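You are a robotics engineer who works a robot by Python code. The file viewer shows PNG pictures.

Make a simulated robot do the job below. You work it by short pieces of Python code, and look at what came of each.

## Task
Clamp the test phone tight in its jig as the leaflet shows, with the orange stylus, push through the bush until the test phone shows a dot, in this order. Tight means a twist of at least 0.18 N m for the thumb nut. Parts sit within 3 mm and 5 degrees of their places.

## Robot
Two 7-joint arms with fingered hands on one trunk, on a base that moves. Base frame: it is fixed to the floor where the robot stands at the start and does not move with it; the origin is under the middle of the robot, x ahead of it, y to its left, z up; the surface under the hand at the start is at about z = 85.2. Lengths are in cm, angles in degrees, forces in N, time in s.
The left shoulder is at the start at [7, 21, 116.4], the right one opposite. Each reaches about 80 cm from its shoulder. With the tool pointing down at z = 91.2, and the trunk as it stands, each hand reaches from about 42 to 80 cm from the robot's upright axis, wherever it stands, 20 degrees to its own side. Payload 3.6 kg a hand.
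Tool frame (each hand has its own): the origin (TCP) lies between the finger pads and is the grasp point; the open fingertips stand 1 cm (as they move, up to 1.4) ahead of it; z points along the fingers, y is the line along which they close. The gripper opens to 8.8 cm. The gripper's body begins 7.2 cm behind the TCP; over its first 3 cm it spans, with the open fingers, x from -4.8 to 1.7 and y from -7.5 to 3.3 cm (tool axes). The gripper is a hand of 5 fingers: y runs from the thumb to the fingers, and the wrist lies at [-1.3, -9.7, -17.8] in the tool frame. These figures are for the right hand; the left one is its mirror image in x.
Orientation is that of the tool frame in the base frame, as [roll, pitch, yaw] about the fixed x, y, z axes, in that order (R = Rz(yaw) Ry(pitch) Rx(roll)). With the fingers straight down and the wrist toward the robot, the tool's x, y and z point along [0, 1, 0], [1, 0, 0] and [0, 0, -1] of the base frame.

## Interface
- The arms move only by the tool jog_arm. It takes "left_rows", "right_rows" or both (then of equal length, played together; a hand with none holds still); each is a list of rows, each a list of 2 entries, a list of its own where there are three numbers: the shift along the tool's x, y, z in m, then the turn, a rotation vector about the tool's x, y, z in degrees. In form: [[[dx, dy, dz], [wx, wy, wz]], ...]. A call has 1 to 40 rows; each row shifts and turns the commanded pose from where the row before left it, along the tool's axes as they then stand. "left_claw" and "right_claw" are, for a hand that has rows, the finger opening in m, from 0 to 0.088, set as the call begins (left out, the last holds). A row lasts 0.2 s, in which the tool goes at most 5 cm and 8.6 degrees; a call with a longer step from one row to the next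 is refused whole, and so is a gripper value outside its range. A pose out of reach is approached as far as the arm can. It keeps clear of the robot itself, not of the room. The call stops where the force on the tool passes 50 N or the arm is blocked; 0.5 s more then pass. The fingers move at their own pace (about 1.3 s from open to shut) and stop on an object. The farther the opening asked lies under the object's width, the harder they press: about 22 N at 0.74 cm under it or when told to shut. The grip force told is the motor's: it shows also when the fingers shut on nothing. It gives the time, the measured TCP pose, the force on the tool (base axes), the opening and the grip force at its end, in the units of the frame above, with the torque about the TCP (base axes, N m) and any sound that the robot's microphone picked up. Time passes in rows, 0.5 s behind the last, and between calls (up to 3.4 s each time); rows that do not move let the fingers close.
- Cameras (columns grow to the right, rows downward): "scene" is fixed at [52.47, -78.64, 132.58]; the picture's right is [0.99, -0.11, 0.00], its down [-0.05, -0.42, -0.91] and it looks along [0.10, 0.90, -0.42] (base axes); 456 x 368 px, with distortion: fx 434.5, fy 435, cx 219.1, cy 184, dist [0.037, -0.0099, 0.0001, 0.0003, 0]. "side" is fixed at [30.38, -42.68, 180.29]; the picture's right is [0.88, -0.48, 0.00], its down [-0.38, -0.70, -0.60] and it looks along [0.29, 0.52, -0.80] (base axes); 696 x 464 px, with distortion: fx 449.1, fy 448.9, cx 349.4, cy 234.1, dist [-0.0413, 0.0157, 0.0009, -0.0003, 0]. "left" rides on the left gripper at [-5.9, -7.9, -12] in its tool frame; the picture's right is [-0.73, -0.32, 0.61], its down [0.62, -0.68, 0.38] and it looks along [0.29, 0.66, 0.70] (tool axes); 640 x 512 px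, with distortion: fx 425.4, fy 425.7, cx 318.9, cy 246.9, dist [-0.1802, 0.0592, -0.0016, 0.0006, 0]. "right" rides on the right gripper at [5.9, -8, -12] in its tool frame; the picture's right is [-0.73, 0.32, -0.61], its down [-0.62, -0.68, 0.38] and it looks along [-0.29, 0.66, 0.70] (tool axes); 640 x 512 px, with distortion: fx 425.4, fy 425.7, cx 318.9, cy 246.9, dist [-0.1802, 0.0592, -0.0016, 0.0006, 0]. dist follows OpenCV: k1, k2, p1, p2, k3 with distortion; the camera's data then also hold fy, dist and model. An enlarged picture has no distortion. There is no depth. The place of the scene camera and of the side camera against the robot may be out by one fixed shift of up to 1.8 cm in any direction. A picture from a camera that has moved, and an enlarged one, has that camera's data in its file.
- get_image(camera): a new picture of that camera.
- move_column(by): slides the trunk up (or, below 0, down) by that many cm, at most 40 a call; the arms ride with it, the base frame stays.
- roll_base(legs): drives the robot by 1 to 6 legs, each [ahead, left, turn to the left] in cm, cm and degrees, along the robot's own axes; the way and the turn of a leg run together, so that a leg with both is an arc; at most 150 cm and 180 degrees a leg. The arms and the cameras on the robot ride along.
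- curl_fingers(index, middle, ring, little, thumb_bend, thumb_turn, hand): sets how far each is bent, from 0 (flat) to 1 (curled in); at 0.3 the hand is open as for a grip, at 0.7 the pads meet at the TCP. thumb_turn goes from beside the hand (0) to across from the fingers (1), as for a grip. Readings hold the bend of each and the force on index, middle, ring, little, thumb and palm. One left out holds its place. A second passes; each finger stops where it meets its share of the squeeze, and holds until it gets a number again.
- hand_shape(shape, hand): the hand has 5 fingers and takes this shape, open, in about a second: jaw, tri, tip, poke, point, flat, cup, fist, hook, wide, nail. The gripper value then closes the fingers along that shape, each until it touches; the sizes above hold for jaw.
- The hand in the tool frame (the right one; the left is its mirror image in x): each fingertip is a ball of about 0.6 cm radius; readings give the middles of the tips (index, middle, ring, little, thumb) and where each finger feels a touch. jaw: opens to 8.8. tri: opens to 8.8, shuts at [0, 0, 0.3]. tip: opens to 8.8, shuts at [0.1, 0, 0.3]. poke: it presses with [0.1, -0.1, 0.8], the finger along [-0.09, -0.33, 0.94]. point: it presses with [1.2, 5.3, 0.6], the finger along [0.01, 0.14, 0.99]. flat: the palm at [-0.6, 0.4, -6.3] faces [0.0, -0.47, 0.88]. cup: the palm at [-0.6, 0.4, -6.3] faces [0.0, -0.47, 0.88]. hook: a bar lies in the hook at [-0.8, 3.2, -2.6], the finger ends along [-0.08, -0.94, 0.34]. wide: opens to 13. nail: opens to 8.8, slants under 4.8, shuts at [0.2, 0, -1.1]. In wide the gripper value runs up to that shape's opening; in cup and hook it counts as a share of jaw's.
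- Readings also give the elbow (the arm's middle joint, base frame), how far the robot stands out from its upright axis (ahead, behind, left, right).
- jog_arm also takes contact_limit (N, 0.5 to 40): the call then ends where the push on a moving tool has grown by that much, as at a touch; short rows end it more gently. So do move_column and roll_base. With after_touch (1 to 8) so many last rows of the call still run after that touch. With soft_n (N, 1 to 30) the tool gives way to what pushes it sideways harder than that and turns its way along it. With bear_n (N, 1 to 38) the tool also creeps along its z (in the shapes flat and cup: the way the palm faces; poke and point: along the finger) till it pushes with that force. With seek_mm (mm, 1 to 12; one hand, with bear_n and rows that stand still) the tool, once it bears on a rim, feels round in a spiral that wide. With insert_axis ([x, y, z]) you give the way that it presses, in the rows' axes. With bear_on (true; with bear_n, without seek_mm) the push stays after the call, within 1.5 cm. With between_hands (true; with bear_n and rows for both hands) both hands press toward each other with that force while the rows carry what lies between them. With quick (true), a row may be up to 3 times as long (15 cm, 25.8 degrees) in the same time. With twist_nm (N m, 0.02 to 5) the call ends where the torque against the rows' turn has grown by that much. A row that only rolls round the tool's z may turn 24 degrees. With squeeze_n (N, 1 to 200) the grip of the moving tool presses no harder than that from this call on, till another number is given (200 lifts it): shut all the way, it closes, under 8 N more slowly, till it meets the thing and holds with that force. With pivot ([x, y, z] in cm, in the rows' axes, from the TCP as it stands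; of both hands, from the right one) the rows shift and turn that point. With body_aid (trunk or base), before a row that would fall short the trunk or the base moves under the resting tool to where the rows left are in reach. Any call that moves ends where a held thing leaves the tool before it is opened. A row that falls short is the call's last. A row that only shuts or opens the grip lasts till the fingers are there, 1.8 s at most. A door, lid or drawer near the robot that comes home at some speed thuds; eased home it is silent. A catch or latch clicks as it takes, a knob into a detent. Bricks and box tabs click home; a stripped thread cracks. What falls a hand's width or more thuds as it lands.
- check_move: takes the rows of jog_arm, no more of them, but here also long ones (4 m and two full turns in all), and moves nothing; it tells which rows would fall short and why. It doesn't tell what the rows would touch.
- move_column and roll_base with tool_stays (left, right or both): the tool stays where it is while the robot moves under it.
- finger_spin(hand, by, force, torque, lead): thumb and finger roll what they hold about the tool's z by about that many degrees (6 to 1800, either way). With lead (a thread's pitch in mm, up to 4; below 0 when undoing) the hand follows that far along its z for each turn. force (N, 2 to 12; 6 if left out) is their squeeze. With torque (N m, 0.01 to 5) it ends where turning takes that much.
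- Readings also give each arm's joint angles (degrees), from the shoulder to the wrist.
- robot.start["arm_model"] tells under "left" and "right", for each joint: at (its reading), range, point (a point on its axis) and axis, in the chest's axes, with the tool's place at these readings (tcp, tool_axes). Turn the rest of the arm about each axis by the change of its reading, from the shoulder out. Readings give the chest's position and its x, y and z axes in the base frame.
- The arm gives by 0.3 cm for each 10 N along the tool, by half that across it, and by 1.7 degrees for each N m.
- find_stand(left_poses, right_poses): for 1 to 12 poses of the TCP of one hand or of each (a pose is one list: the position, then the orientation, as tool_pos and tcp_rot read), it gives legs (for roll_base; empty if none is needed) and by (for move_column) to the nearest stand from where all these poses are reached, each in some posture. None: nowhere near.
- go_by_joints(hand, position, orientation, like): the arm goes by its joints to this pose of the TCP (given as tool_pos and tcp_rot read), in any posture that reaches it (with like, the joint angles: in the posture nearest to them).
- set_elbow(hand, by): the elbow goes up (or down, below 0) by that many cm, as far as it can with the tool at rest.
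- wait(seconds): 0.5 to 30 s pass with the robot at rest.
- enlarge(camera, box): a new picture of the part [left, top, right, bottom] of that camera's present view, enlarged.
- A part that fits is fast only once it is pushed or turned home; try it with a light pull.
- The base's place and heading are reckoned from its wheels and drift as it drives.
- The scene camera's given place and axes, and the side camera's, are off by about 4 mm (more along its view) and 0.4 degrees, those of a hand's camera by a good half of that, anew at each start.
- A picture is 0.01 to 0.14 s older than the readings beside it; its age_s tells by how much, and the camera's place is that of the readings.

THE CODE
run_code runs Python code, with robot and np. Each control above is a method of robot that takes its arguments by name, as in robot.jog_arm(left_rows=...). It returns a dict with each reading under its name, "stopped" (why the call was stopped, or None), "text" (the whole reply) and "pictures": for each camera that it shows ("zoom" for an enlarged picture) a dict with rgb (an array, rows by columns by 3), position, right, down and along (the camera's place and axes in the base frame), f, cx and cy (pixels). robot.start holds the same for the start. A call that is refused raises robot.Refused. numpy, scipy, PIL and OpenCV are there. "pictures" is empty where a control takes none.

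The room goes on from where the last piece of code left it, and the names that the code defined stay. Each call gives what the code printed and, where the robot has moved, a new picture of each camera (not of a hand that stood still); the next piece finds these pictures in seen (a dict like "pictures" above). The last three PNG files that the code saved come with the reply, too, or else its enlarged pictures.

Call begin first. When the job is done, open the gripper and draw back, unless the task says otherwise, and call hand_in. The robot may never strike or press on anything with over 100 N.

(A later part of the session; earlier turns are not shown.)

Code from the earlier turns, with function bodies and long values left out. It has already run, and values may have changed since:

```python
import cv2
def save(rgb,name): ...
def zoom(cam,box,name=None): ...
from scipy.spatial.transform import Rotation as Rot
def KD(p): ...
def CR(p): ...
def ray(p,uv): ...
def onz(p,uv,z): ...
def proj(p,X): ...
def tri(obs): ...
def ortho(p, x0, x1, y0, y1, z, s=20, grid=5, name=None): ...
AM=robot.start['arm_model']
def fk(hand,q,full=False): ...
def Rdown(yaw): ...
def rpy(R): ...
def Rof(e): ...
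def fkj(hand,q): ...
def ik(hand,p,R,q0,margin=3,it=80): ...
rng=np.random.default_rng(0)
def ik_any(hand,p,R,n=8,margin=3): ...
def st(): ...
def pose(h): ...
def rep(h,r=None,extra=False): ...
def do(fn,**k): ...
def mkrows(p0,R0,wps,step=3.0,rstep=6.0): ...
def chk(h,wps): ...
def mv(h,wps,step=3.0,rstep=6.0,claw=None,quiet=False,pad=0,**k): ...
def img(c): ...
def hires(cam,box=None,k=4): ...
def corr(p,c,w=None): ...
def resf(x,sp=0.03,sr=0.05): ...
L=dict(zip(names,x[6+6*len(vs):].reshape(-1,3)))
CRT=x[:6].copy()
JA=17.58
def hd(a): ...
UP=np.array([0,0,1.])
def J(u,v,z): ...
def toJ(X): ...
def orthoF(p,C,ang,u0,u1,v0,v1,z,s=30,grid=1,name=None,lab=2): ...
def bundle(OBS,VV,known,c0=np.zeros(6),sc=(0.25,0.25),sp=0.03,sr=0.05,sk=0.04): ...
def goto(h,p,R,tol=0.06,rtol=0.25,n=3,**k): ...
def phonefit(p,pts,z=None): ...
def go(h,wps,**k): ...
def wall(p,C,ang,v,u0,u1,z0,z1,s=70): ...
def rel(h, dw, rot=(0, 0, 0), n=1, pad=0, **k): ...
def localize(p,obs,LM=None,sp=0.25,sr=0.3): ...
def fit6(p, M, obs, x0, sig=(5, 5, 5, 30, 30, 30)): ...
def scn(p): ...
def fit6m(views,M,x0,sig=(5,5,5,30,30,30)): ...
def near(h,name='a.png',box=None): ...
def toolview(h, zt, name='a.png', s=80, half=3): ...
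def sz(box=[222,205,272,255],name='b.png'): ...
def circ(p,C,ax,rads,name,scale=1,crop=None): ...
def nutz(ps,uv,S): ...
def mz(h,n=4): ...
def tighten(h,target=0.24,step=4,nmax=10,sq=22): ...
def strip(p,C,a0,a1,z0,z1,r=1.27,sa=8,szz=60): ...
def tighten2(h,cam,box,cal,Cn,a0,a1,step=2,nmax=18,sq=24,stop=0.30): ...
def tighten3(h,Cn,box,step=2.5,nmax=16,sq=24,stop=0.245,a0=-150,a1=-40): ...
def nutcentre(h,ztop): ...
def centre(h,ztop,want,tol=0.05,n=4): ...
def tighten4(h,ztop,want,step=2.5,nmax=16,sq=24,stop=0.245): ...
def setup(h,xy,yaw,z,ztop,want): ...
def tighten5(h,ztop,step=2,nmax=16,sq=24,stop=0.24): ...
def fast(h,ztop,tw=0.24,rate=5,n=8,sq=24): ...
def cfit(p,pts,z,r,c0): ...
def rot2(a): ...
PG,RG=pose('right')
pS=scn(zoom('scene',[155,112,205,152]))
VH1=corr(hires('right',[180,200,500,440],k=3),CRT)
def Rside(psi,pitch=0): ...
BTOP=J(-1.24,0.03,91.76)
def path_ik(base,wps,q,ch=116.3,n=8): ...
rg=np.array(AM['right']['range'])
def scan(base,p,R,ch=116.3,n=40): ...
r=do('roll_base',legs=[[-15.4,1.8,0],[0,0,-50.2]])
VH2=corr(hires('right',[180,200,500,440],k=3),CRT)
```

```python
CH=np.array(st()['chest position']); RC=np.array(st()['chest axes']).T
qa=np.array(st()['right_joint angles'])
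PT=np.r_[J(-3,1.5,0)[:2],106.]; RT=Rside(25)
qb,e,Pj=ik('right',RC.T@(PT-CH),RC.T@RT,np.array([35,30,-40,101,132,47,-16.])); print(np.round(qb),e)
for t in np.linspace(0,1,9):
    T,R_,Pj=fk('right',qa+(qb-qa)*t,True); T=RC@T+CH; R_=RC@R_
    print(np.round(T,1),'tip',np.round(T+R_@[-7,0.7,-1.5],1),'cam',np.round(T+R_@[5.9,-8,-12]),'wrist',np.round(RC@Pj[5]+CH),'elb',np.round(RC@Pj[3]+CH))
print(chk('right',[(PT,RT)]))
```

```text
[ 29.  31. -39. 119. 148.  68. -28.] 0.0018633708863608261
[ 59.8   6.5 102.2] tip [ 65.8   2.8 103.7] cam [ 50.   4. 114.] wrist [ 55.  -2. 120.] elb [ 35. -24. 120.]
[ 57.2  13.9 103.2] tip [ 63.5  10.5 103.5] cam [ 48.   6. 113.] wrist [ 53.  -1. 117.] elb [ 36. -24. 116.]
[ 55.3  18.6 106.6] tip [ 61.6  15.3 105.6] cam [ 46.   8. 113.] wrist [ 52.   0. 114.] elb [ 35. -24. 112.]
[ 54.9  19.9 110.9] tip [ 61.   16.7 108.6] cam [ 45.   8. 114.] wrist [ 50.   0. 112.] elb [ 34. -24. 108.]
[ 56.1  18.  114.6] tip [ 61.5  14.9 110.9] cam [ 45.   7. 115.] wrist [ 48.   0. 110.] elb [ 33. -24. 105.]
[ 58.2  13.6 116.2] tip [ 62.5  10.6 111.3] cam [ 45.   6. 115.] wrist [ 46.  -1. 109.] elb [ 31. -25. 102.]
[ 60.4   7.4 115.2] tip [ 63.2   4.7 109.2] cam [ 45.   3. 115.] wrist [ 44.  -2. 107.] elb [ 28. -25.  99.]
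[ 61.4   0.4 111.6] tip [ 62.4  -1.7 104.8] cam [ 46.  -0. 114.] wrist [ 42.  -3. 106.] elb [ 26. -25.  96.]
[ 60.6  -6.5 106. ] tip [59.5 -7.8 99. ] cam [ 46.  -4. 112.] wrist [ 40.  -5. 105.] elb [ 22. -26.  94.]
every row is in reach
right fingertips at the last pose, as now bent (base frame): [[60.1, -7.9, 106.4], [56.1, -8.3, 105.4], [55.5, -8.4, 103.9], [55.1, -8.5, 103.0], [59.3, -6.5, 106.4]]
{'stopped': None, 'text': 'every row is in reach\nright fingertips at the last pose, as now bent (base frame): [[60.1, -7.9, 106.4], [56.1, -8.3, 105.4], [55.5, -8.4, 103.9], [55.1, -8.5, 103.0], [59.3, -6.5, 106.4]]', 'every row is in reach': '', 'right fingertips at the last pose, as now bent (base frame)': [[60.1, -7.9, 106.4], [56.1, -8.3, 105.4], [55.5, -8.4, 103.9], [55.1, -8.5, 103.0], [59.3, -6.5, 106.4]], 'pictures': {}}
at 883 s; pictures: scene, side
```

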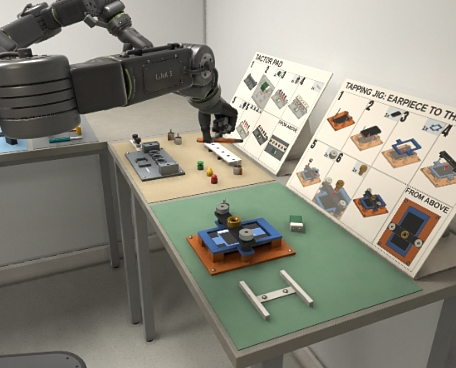

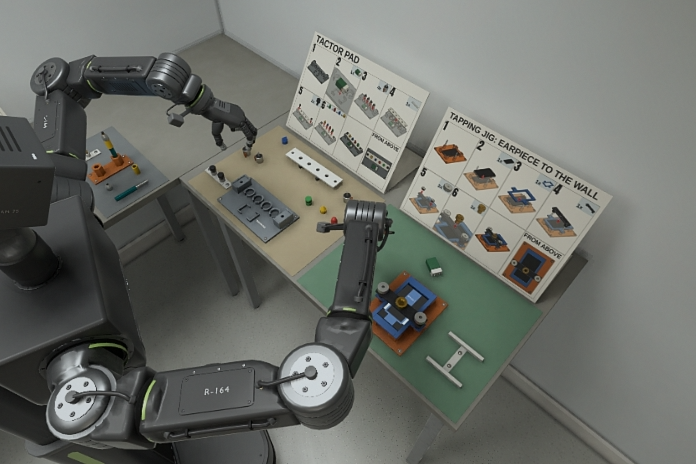

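```python
r=do('go_by_joints',hand='right',position=PT.tolist(),orientation=[float(x) for x in rpy(RT)],like=qb.tolist()); rep('right',extra=True)
VH3=corr(hires('right',[180,200,500,440],k=3),CRT); save(VH3['rgb'],'a.png')
pS=scn(zoom('scene',[170,125,290,225])); save(cv2.resize(pS['rgb'],None,fx=2,fy=2,interpolation=cv2.INTER_CUBIC),'c.png')
```

```text
solution.py:74: UserWarning: Gimbal lock detected. Setting third angle to zero since it is not possible to uniquely determine all angles.
Traceback (most recent call last):
  File "code135", line 1, in <module>
    r=do('go_by_joints',hand='right',position=PT.tolist(),orientation=[float(x) for x in rpy(RT)],like=qb.tolist()); rep('right',extra=True)
  File "code9", line 17, in do
    r=getattr(robot,fn)(**k); S['r']=r; return r
Refused: it found no way there; nothing moved
at 883 s; pictures: scene, side
```

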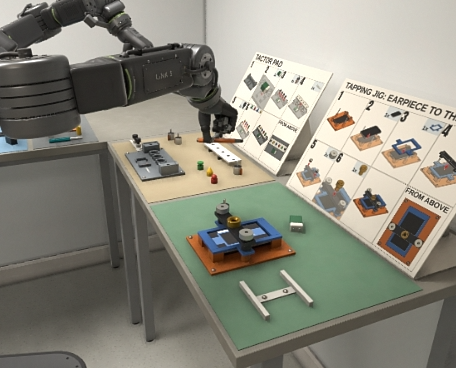

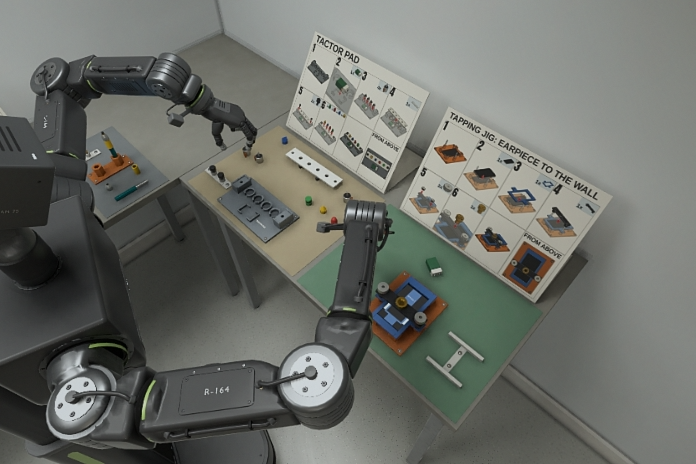

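```python
import warnings; warnings.filterwarnings('ignore')
for t in (0.33,0.7):
    qt=qa+(qb-qa)*t; T,R_=fk('right',qt); T=RC@T+CH; R_=RC@R_
    r=do('go_by_joints',hand='right',position=T.tolist(),orientation=[float(x) for x in rpy(R_)],like=qt.tolist()); rep('right',extra=True); print(np.round(qt))
VH3=corr(hires('right',[180,200,500,440],k=3),CRT); save(VH3['rgb'],'a.png')
```

```text
right t 884.4 stop None pos [55.0, 19.81, 109.34] rot [131.0, -27.1, 158.5] F [-0.4, 0.3, 0.0] M [0.0, 0.03, -0.02] open 0.45 gf 10.5 ff [7.5, 0.0, 0.0, 0.0, 7.7, 0.1]
   q [76.1, 30.4, -78.0, 95.6, 116.3, -11.7, -10.6] elbow [34.61, -24.48, 110.31] tips [[0.21, 1.13, -0.97], [-0.67, -0.27, -4.9], [-2.21, -0.4, -5.55], [-3.15, -0.33, -5.91], [0.25, -0.47, -1.2]]
[ 75.  30. -76.  95. 113. -13.  -9.]
right t 886.3 stop None pos [59.65, 10.07, 115.9] rot [77.7, -56.8, 161.8] F [0.2, -0.9, -0.3] M [-0.06, -0.06, -0.01] open 0.52 gf 9.9 ff [8.3, 0.1, 0.0, 0.0, 7.8, 0.1]
   q [91.3, 35.5, -109.4, 108.2, 132.4, 61.5, 16.4] elbow [33.77, -27.03, 116.96] tips [[0.29, 1.07, -1.14], [-0.67, -0.27, -4.9], [-2.21, -0.4, -5.55], [-3.15, -0.33, -5.91], [0.27, -0.46, -1.19]]
[ 49.  31. -56. 108. 133.  32. -20.]
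at 886 s; pictures: scene, right, side, a.png
```

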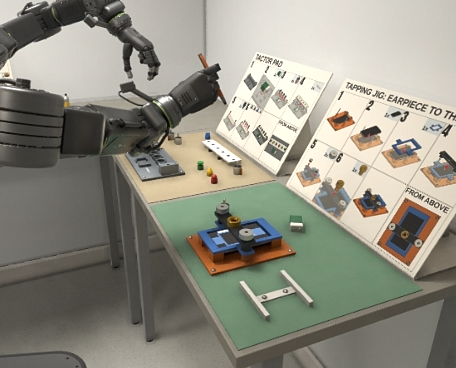

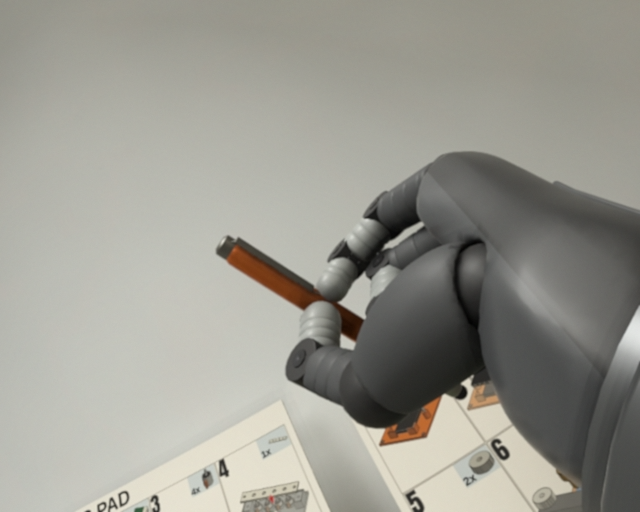

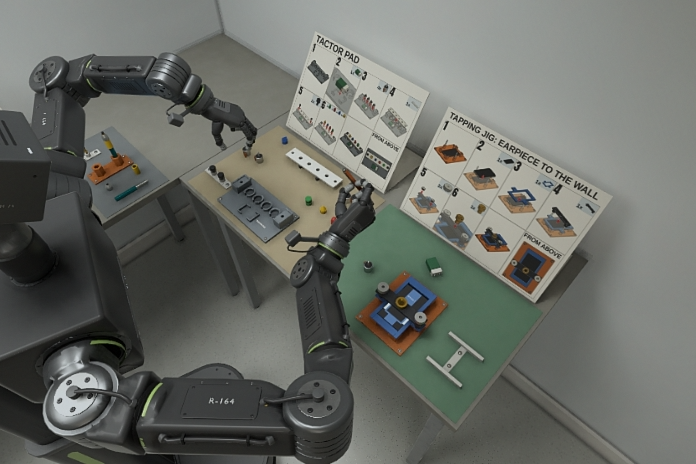

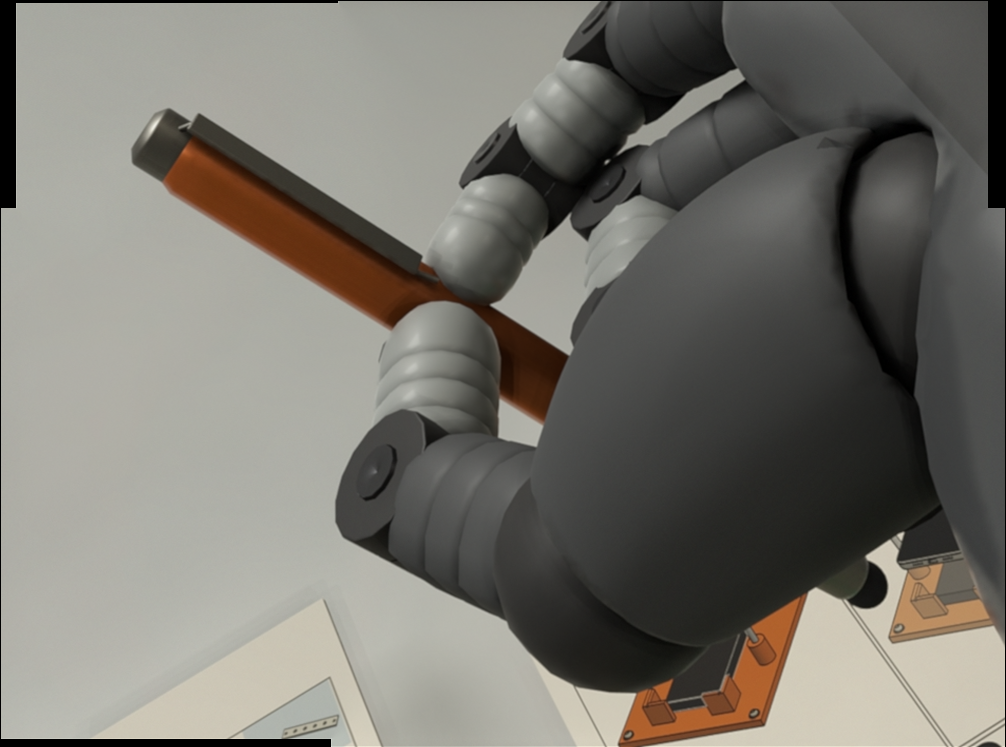

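```python
r=do('set_elbow',hand='right',by=-18); rep('right',extra=True)
go('right',[(PT,RT)],step=1.5,rstep=4); rep('right',extra=True)
VH4=corr(hires('right',[180,200,500,440],k=3),CRT); save(VH4['rgb'],'a.png')
pS=scn(zoom('scene',[170,135,290,235])); save(cv2.resize(pS['rgb'],None,fx=2,fy=2,interpolation=cv2.INTER_CUBIC),'c.png')
```

```text
right t 887.9 stop None pos [59.63, 10.07, 115.9] rot [78.1, -56.6, 161.6] F [0.5, 0.3, 0.0] M [-0.01, 0.01, 0.01] open 0.48 gf 10.1 ff [7.9, 0.0, 0.0, 0.1, 8.2, 0.0]
   q [45.2, 28.7, -51.7, 108.2, 132.2, 29.1, -22.8] elbow [28.3, -23.68, 99.07] tips [[0.29, 1.07, -1.14], [-0.67, -0.27, -4.9], [-2.21, -0.4, -5.55], [-3.15, -0.33, -5.91], [0.27, -0.46, -1.19]]
right t 890.9 stop None pos [60.55, -6.54, 106.0] rot [-62.6, -89.8, -92.1] F [-0.1, 0.5, 0.4] M [0.04, 0.01, 0.01] open 0.46 gf 10.4 ff [7.6, 0.1, 0.1, 0.0, 7.7, 0.1]
   | right joints allow a turn about the tool's z of: [20.0, -240.0]
   err [-0.02 -0.03  0.  ] [ 0.2  -0.01  0.3 ]
right t 890.9 stop None pos [60.55, -6.54, 106.0] rot [-62.6, -89.8, -92.1] F [-0.1, 0.5, 0.4] M [0.04, 0.01, 0.01] open 0.46 gf 10.4 ff [7.6, 0.1, 0.1, 0.0, 7.7, 0.1]
   | right joints allow a turn about the tool's z of: [20.0, -240.0]
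   q [30.1, 33.2, -40.8, 119.5, 149.3, 68.9, -26.3] elbow [22.57, -26.66, 94.48] tips [[0.29, 1.07, -1.14], [-0.67, -0.27, -4.9], [-2.21, -0.4, -5.55], [-3.15, -0.33, -5.91], [0.27, -0.46, -1.19]]
at 891 s; pictures: scene, right, side, a.png, c.png
```

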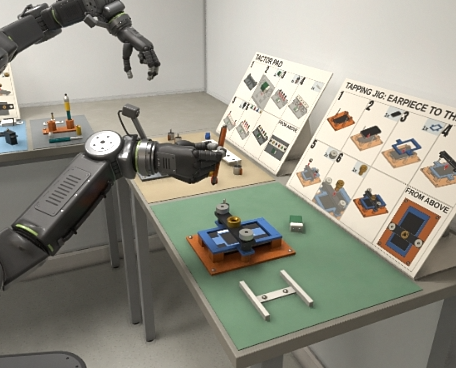

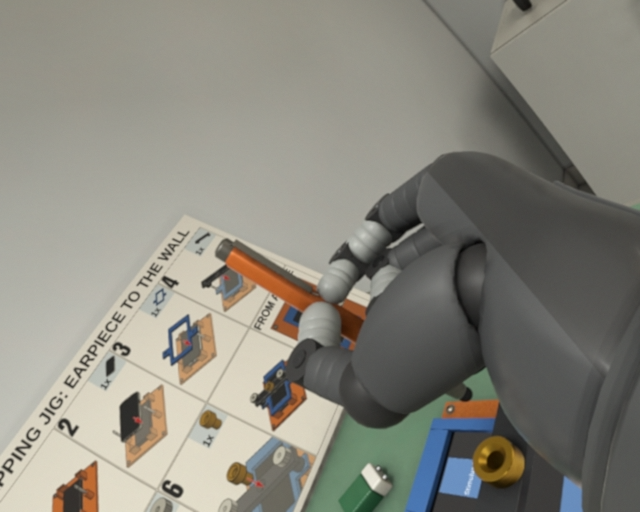

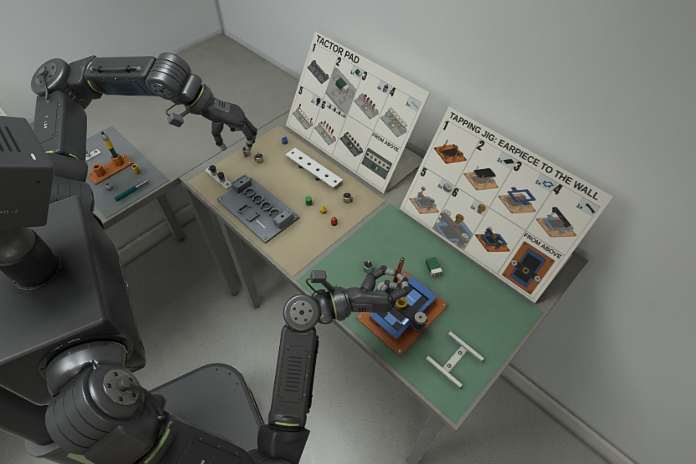

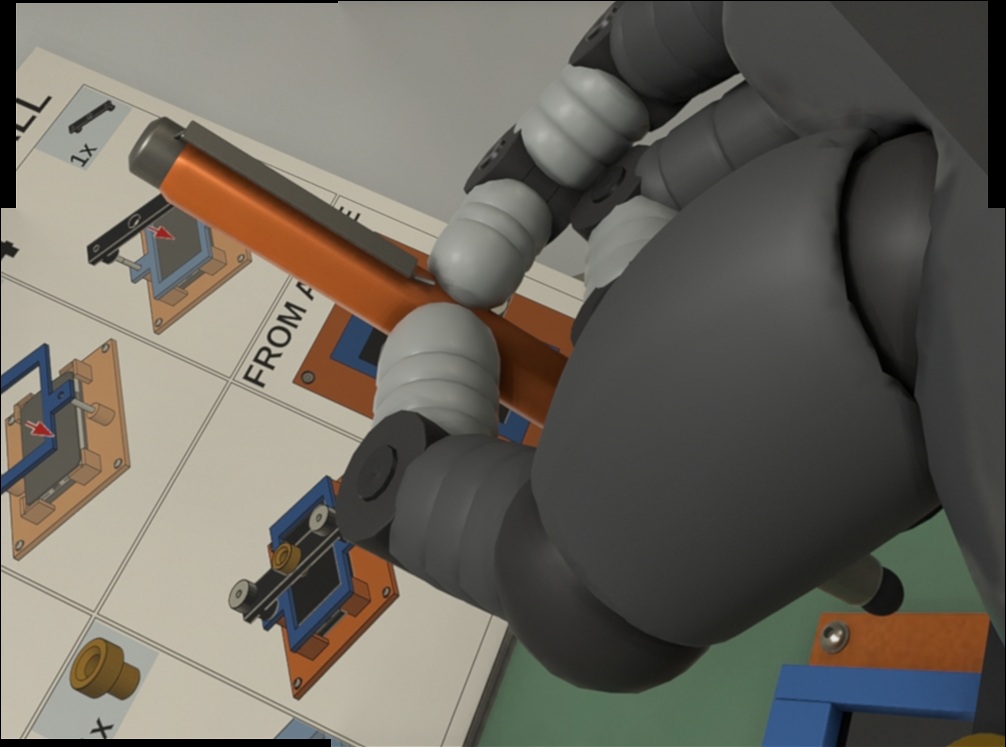

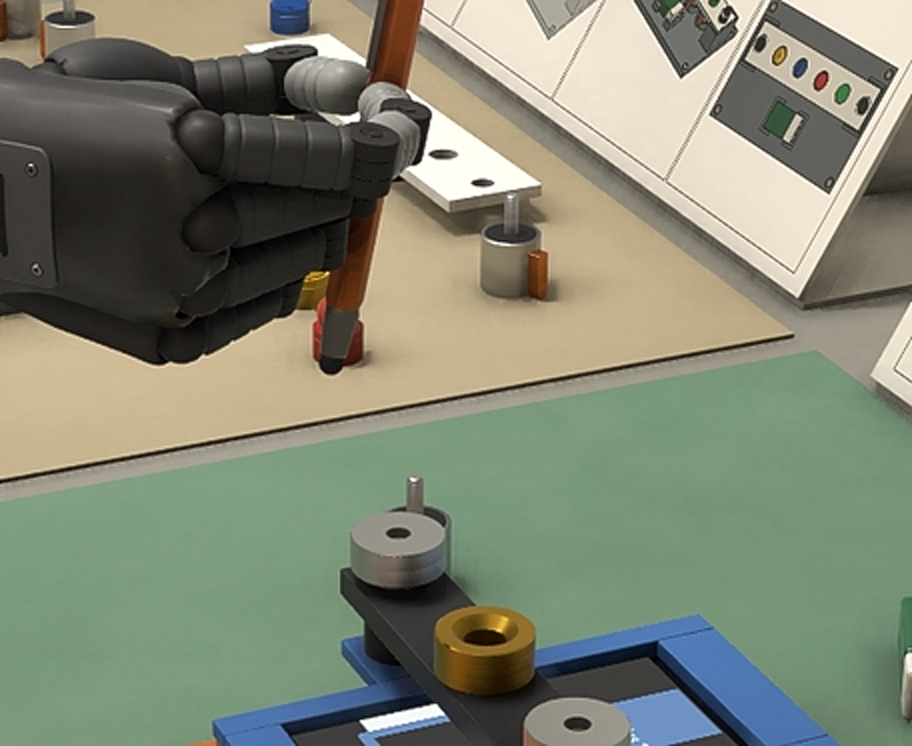

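```python
pS=scn(zoom('scene',[190,120,275,190])); save(cv2.resize(pS['rgb'],None,fx=2,fy=2,interpolation=cv2.INTER_CUBIC),'a.png')
pD=zoom('side',[360,245,450,325]); save(pD['rgb'],'b.png')
pH=corr(hires('right',[400,340,640,512],k=4),CRT); save(pH['rgb'],'c.png')
```

```text
at 891 s; pictures: a.png, b.png, c.png
```

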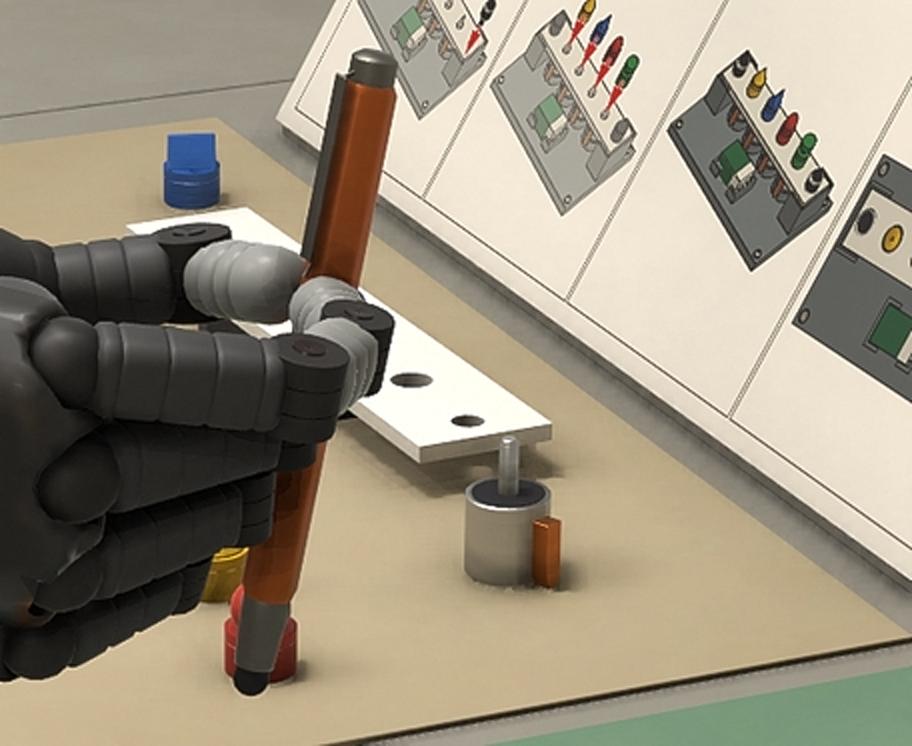

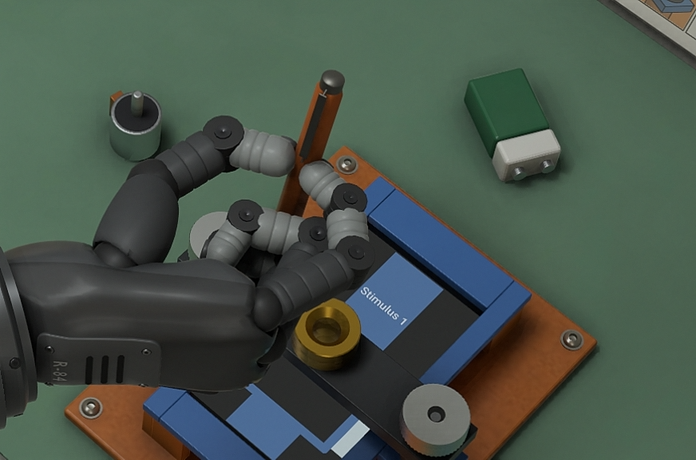

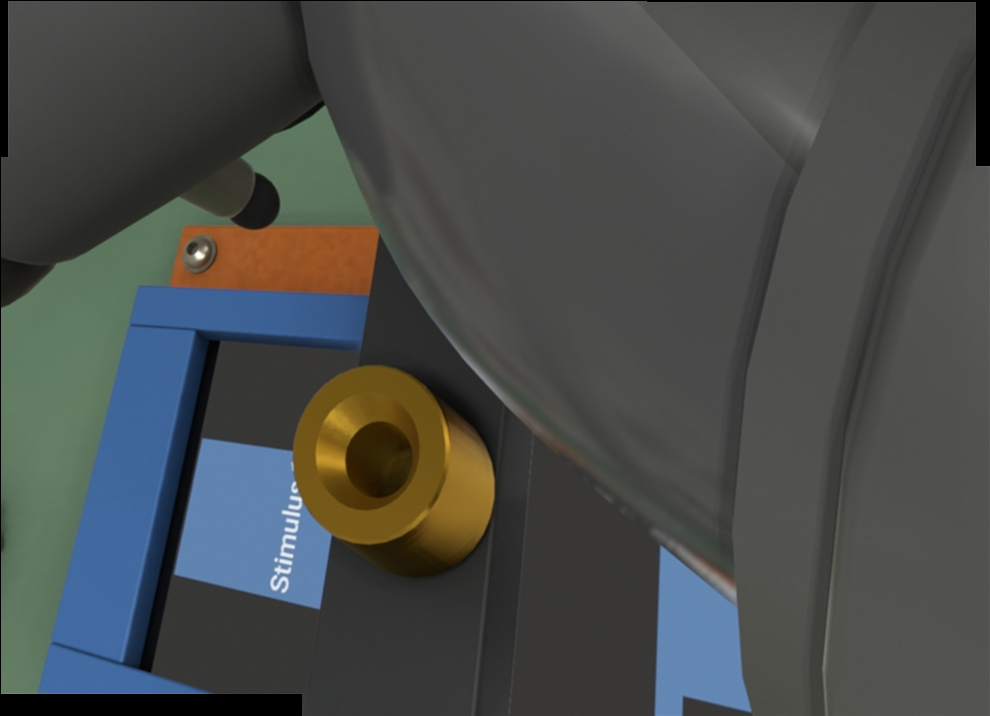

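```python
P,R=pose('right')
b,e=cfit(pH,[(293,455),(310,400),(370,365),(420,385),(448,455),(430,510),(372,544),(320,520)],91.76,1.3,BTOP); print('bush odo',b,e,'room',BTOP,'diff',b-BTOP)
print('screw FR odo',onz(pH,(199,252),L['scrFR'][2]),L['scrFR'])
DO=np.r_[(b-BTOP)[:2],0]     # reckoned = room + DO
def sh(p,d):
    q=dict(p); q['position']=np.array(p['position'])+d; return q
tip,e1=tri([(sh(pS,DO),(251/2,679/2)),(pH,(254,202))]); top,e2=tri([(sh(pS,DO),(375/2,58/2)),(VH4,(143,143))])
print('tipball',tip,e1,'tool',R.T@(tip-P)); print('top',top,e2,'tool',R.T@(top-P)); ax=(top-tip); print(np.linalg.norm(ax),ax/np.linalg.norm(ax),R.T@ax/np.linalg.norm(ax))
```

```text
bush odo [62.53 -6.92 91.76] [-0.02 -0.   -0.01 -0.04 -0.03 -0.    0.01 -0.06] room [62.69 -7.38 91.76] diff [-0.16  0.46  0.  ]
screw FR odo [73.27 -9.88 85.98] [ 73.34 -10.32  85.98]
tipball [58.55 -7.68 99.77] [0.03 0.03] tool [-6.22  0.2  -2.31]
top [ 60.73  -6.78 110.37] [0. 0.] tool [4.37 0.28 0.07]
10.858702062928304 [0.2  0.08 0.98] [0.98 0.01 0.22]
at 891 s; pictures: none, as the robot has not moved
```

```python
BO=b.copy(); TIPT=R.T@(tip-P); PINT=np.array([0.27,0.25,-0.85])
RI=Rside(25,4)
tgt=BO+np.array([0,0,1.8])-RI@TIPT
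print(tgt)
go('right',[(np.r_[tgt[:2],104.0],RI)],step=1.0,rstep=2)
goto('right',tgt,RI,step=0.7,contact_limit=3,n=1); rep('right',extra=True)
pS=scn(zoom('scene',[195,160,280,245])); save(cv2.resize(pS['rgb'],None,fx=2,fy=2,interpolation=cv2.INTER_CUBIC),'a.png')
pH=corr(zoom('right',[420,350,560,462]),CRT); save(pH['rgb'],'c.png')
VH5=corr(zoom('right',[200,220,360,348]),CRT); save(VH5['rgb'],'b.png')
```

```text
[64.93 -5.58 99.61]
right t 892.4 stop None pos [64.95, -5.63, 103.94] rot [-179.9, -86.1, 24.7] F [-0.1, 0.2, -0.3] M [0.01, 0.02, 0.02] open 0.46 gf 10.0 ff [7.5, 0.1, 0.0, 0.1, 7.7, 0.0]
   | right joints allow a turn about the tool's z of: [30.0, -240.0]
   err [ 0.02 -0.05 -0.06] [ 0.05 -0.09 -0.2 ]
right t 895.2 stop None pos [64.84, -5.66, 99.56] rot [178.9, -86.0, 26.4] F [-0.1, -0.1, -0.3] M [0.0, -0.02, 0.0] open 0.45 gf 10.1 ff [8.2, 0.0, 0.0, 0.1, 8.1, 0.0]
   | right joints allow a turn about the tool's z of: [30.0, -240.0]
   err [-0.09 -0.08 -0.05] [-0.07 -0.03  0.3 ]
right t 895.2 stop None pos [64.84, -5.66, 99.56] rot [178.9, -86.0, 26.4] F [-0.1, -0.1, -0.3] M [0.0, -0.02, 0.0] open 0.45 gf 10.1 ff [8.2, 0.0, 0.0, 0.1, 8.1, 0.0]
   | right joints allow a turn about the tool's z of: [30.0, -240.0]
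   q [30.9, 28.4, -43.4, 104.7, 145.6, 61.2, -23.0] elbow [23.25, -24.31, 93.55] tips [[0.29, 1.07, -1.14], [-0.67, -0.27, -4.9], [-2.21, -0.4, -5.55], [-3.15, -0.33, -5.91], [0.17, -0.46, -1.24]]
at 895 s; pictures: scene, right, side, a.png, c.png, b.png
```

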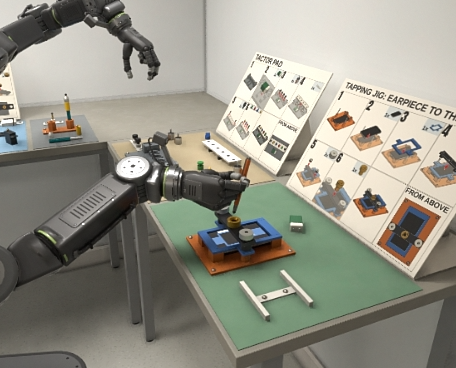

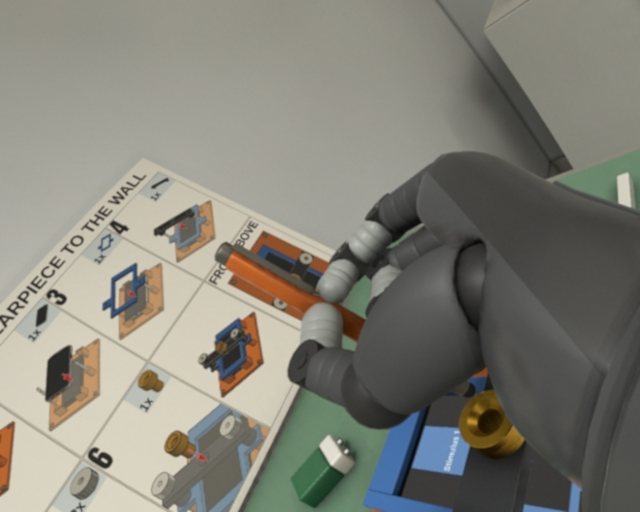

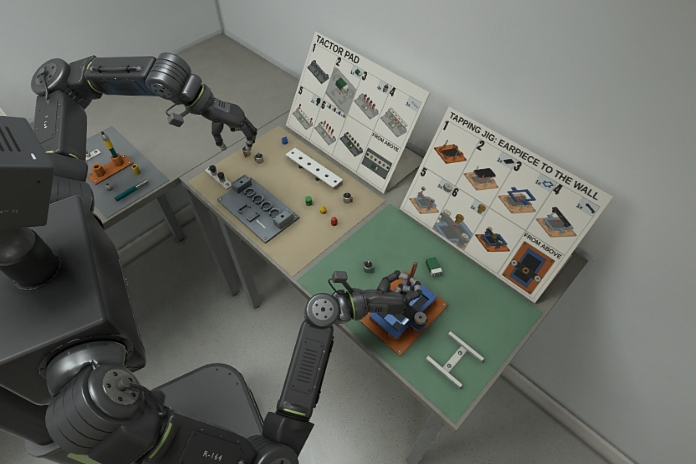

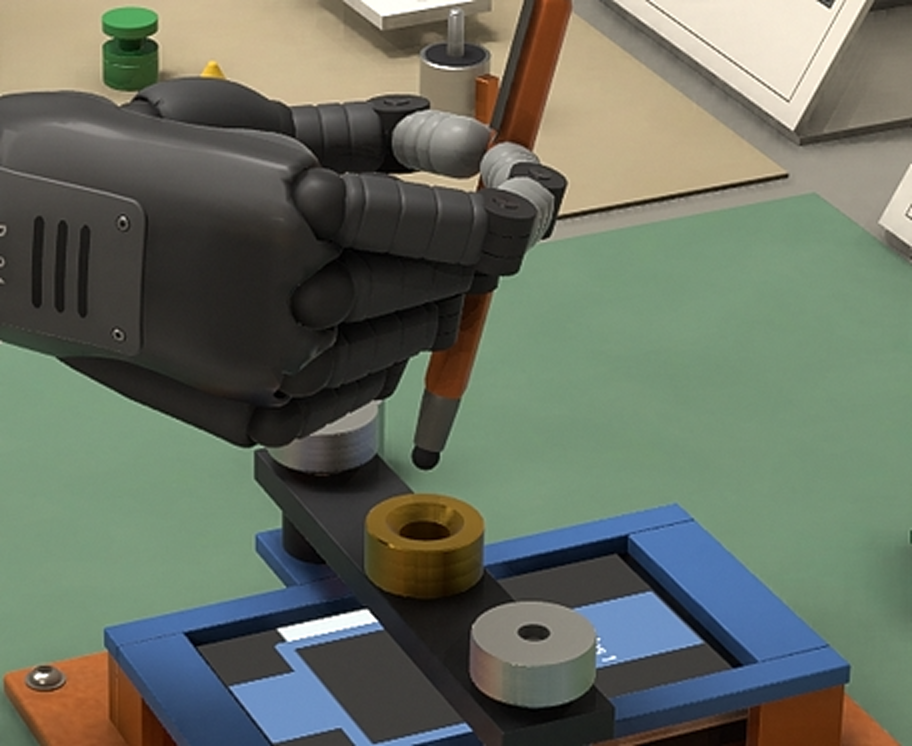

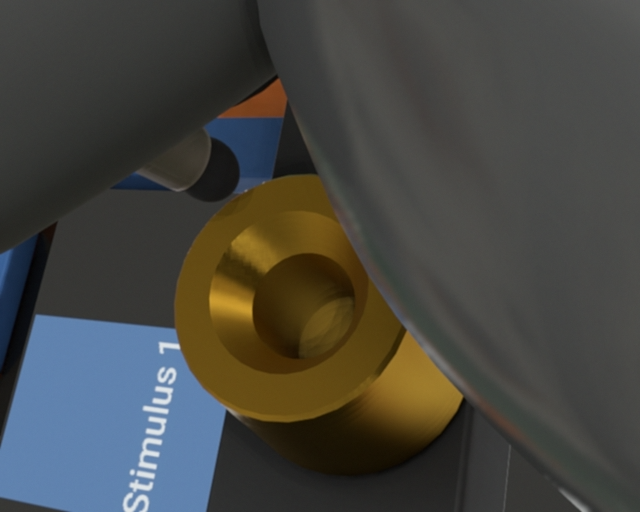

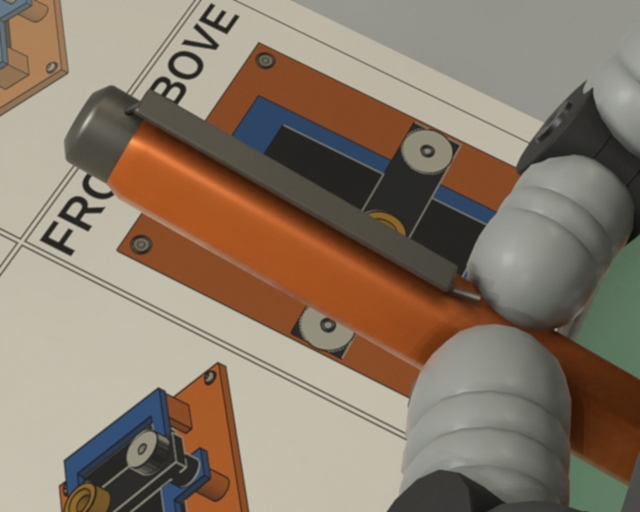

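```python
P,R=pose('right')
b,e=cfit(pH,[(175,305),(190,250),(235,197),(300,174),(200,380),(240,413),(290,421),(350,400),(395,350)],91.76,1.3,BO); print('bush hand',b,e)
bs=onz(pS,(424/2,517/2),91.76); print('bush scene',bs)
DO=b-bs
tip,e1=tri([(sh(pS,DO),(425/2,458/2)),(pH,(210,170))]); print('tip',tip,e1,'rel',tip-b,'tool',R.T@(tip-P))
```

```text
bush hand [62.67 -7.01 91.76] [-0.   -0.01  0.    0.   -0.02  0.01  0.01  0.   -0.02]
bush scene [62.72 -7.19 91.76]
tip [62.65 -7.37 93.45] [0.04 0.04] rel [-0.02 -0.36  1.69] tool [-6.29  0.6  -2.28]
at 895 s; pictures: none, as the robot has not moved
```

```python
rel('right',[0.02,0.3,-1.3],n=5,contact_limit=2.5)
pS=scn(zoom('scene',[205,185,265,245])); save(cv2.resize(pS['rgb'],None,fx=2,fy=2,interpolation=cv2.INTER_CUBIC),'a.png')
pH=corr(zoom('right',[420,350,560,462]),CRT); save(pH['rgb'],'c.png')
```

```text
right t 896.8 stop None pos [64.94, -5.39, 98.34] rot [-179.7, -86.0, 25.0] F [-0.3, -0.1, -0.5] M [0.03, 0.01, -0.01] open 0.45 gf 10.0 ff [8.2, 0.0, 0.0, 0.0, 8.1, 0.0]
   | right joints allow a turn about the tool's z of: [30.0, -250.0]
at 897 s; pictures: scene, right, side, a.png, c.png
```

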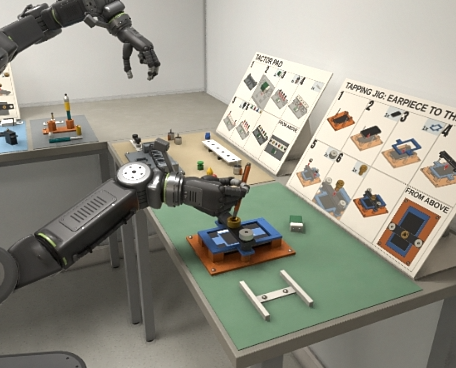

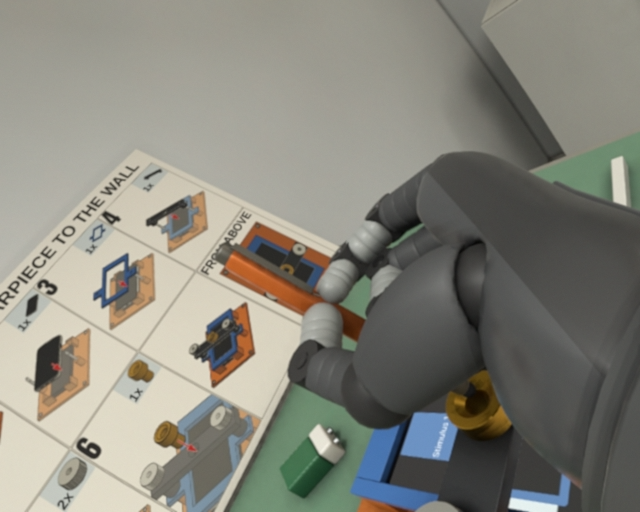

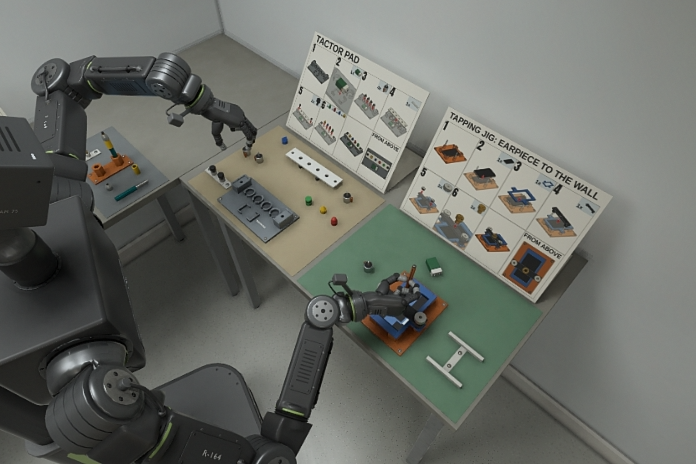

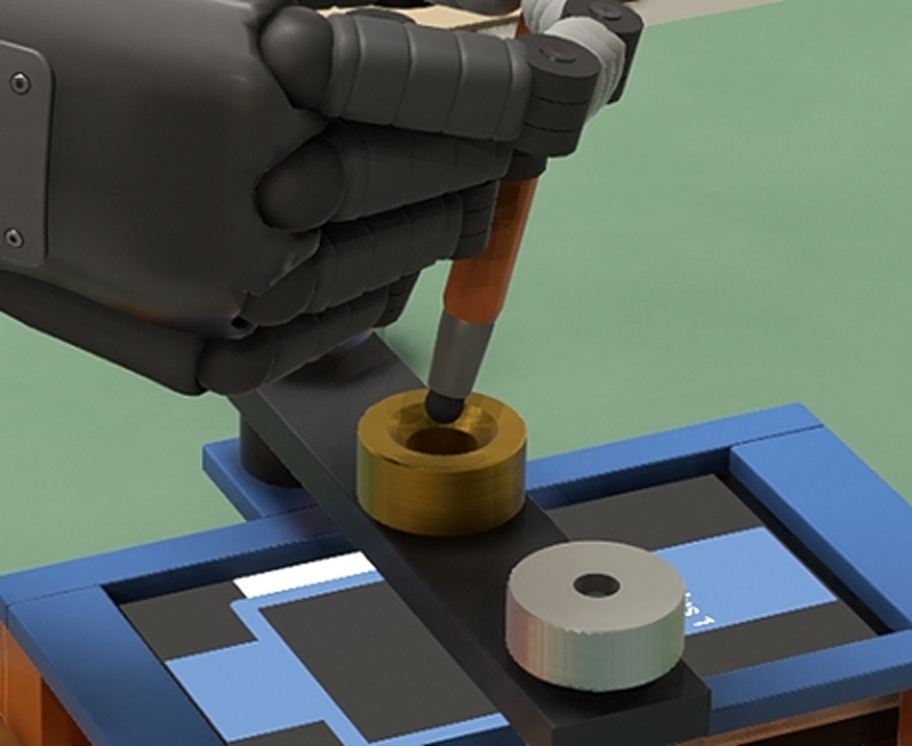

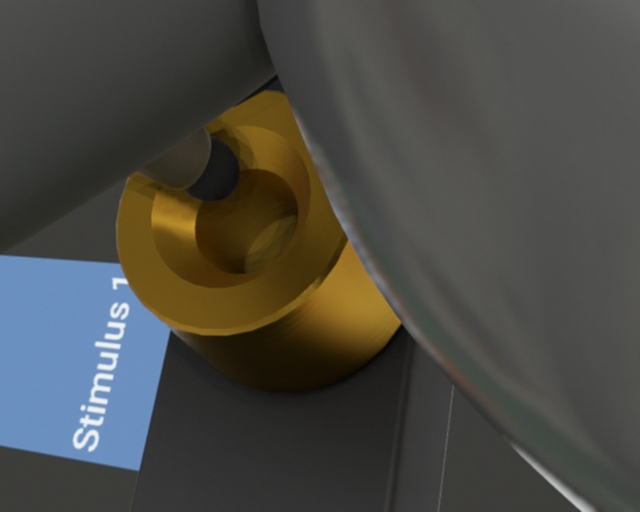

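```python
P,R=pose('right'); pin=P+R@PINT; print('pinch rel',pin-b)
d=(b-pin); d[2]=0
rel('right',0.12*d+np.array([0,0,-1.25]),n=6,contact_limit=2.5)
pS=scn(zoom('scene',[205,175,275,245])); save(cv2.resize(pS['rgb'],None,fx=2,fy=2,interpolation=cv2.INTER_CUBIC),'a.png')
if not st()['stopped']:
    rel('right',0.40*d+np.array([0,0,-0.15]),n=6,contact_limit=2.5)
pS=scn(zoom('scene',[205,175,275,245])); save(cv2.resize(pS['rgb'],None,fx=2,fy=2,interpolation=cv2.INTER_CUBIC),'b.png')
VH6=corr(hires('right',[200,220,540,460],k=3),CRT); save(VH6['rgb'],'c.png')
```

```text
pinch rel [1.63 1.04 6.91]
right t 898.5 stop None pos [64.61, -5.37, 97.14] rot [-179.7, -86.0, 25.0] F [0.3, 0.2, -0.1] M [0.03, 0.04, -0.02] open 0.45 gf 10.1 ff [8.1, 0.0, 0.1, 0.0, 8.0, 0.0]
   | right joints allow a turn about the tool's z of: [30.0, -250.0]
right t 900.2 stop None pos [64.14, -5.88, 97.01] rot [-179.7, -86.0, 25.0] F [0.5, 1.1, 0.1] M [0.01, 0.03, 0.0] open 0.45 gf 9.8 ff [8.0, 0.0, 0.1, 0.1, 8.8, 0.0]
   | right joints allow a turn about the tool's z of: [30.0, -250.0]
at 900 s; pictures: scene, right, side, a.png, b.png, c.png
```

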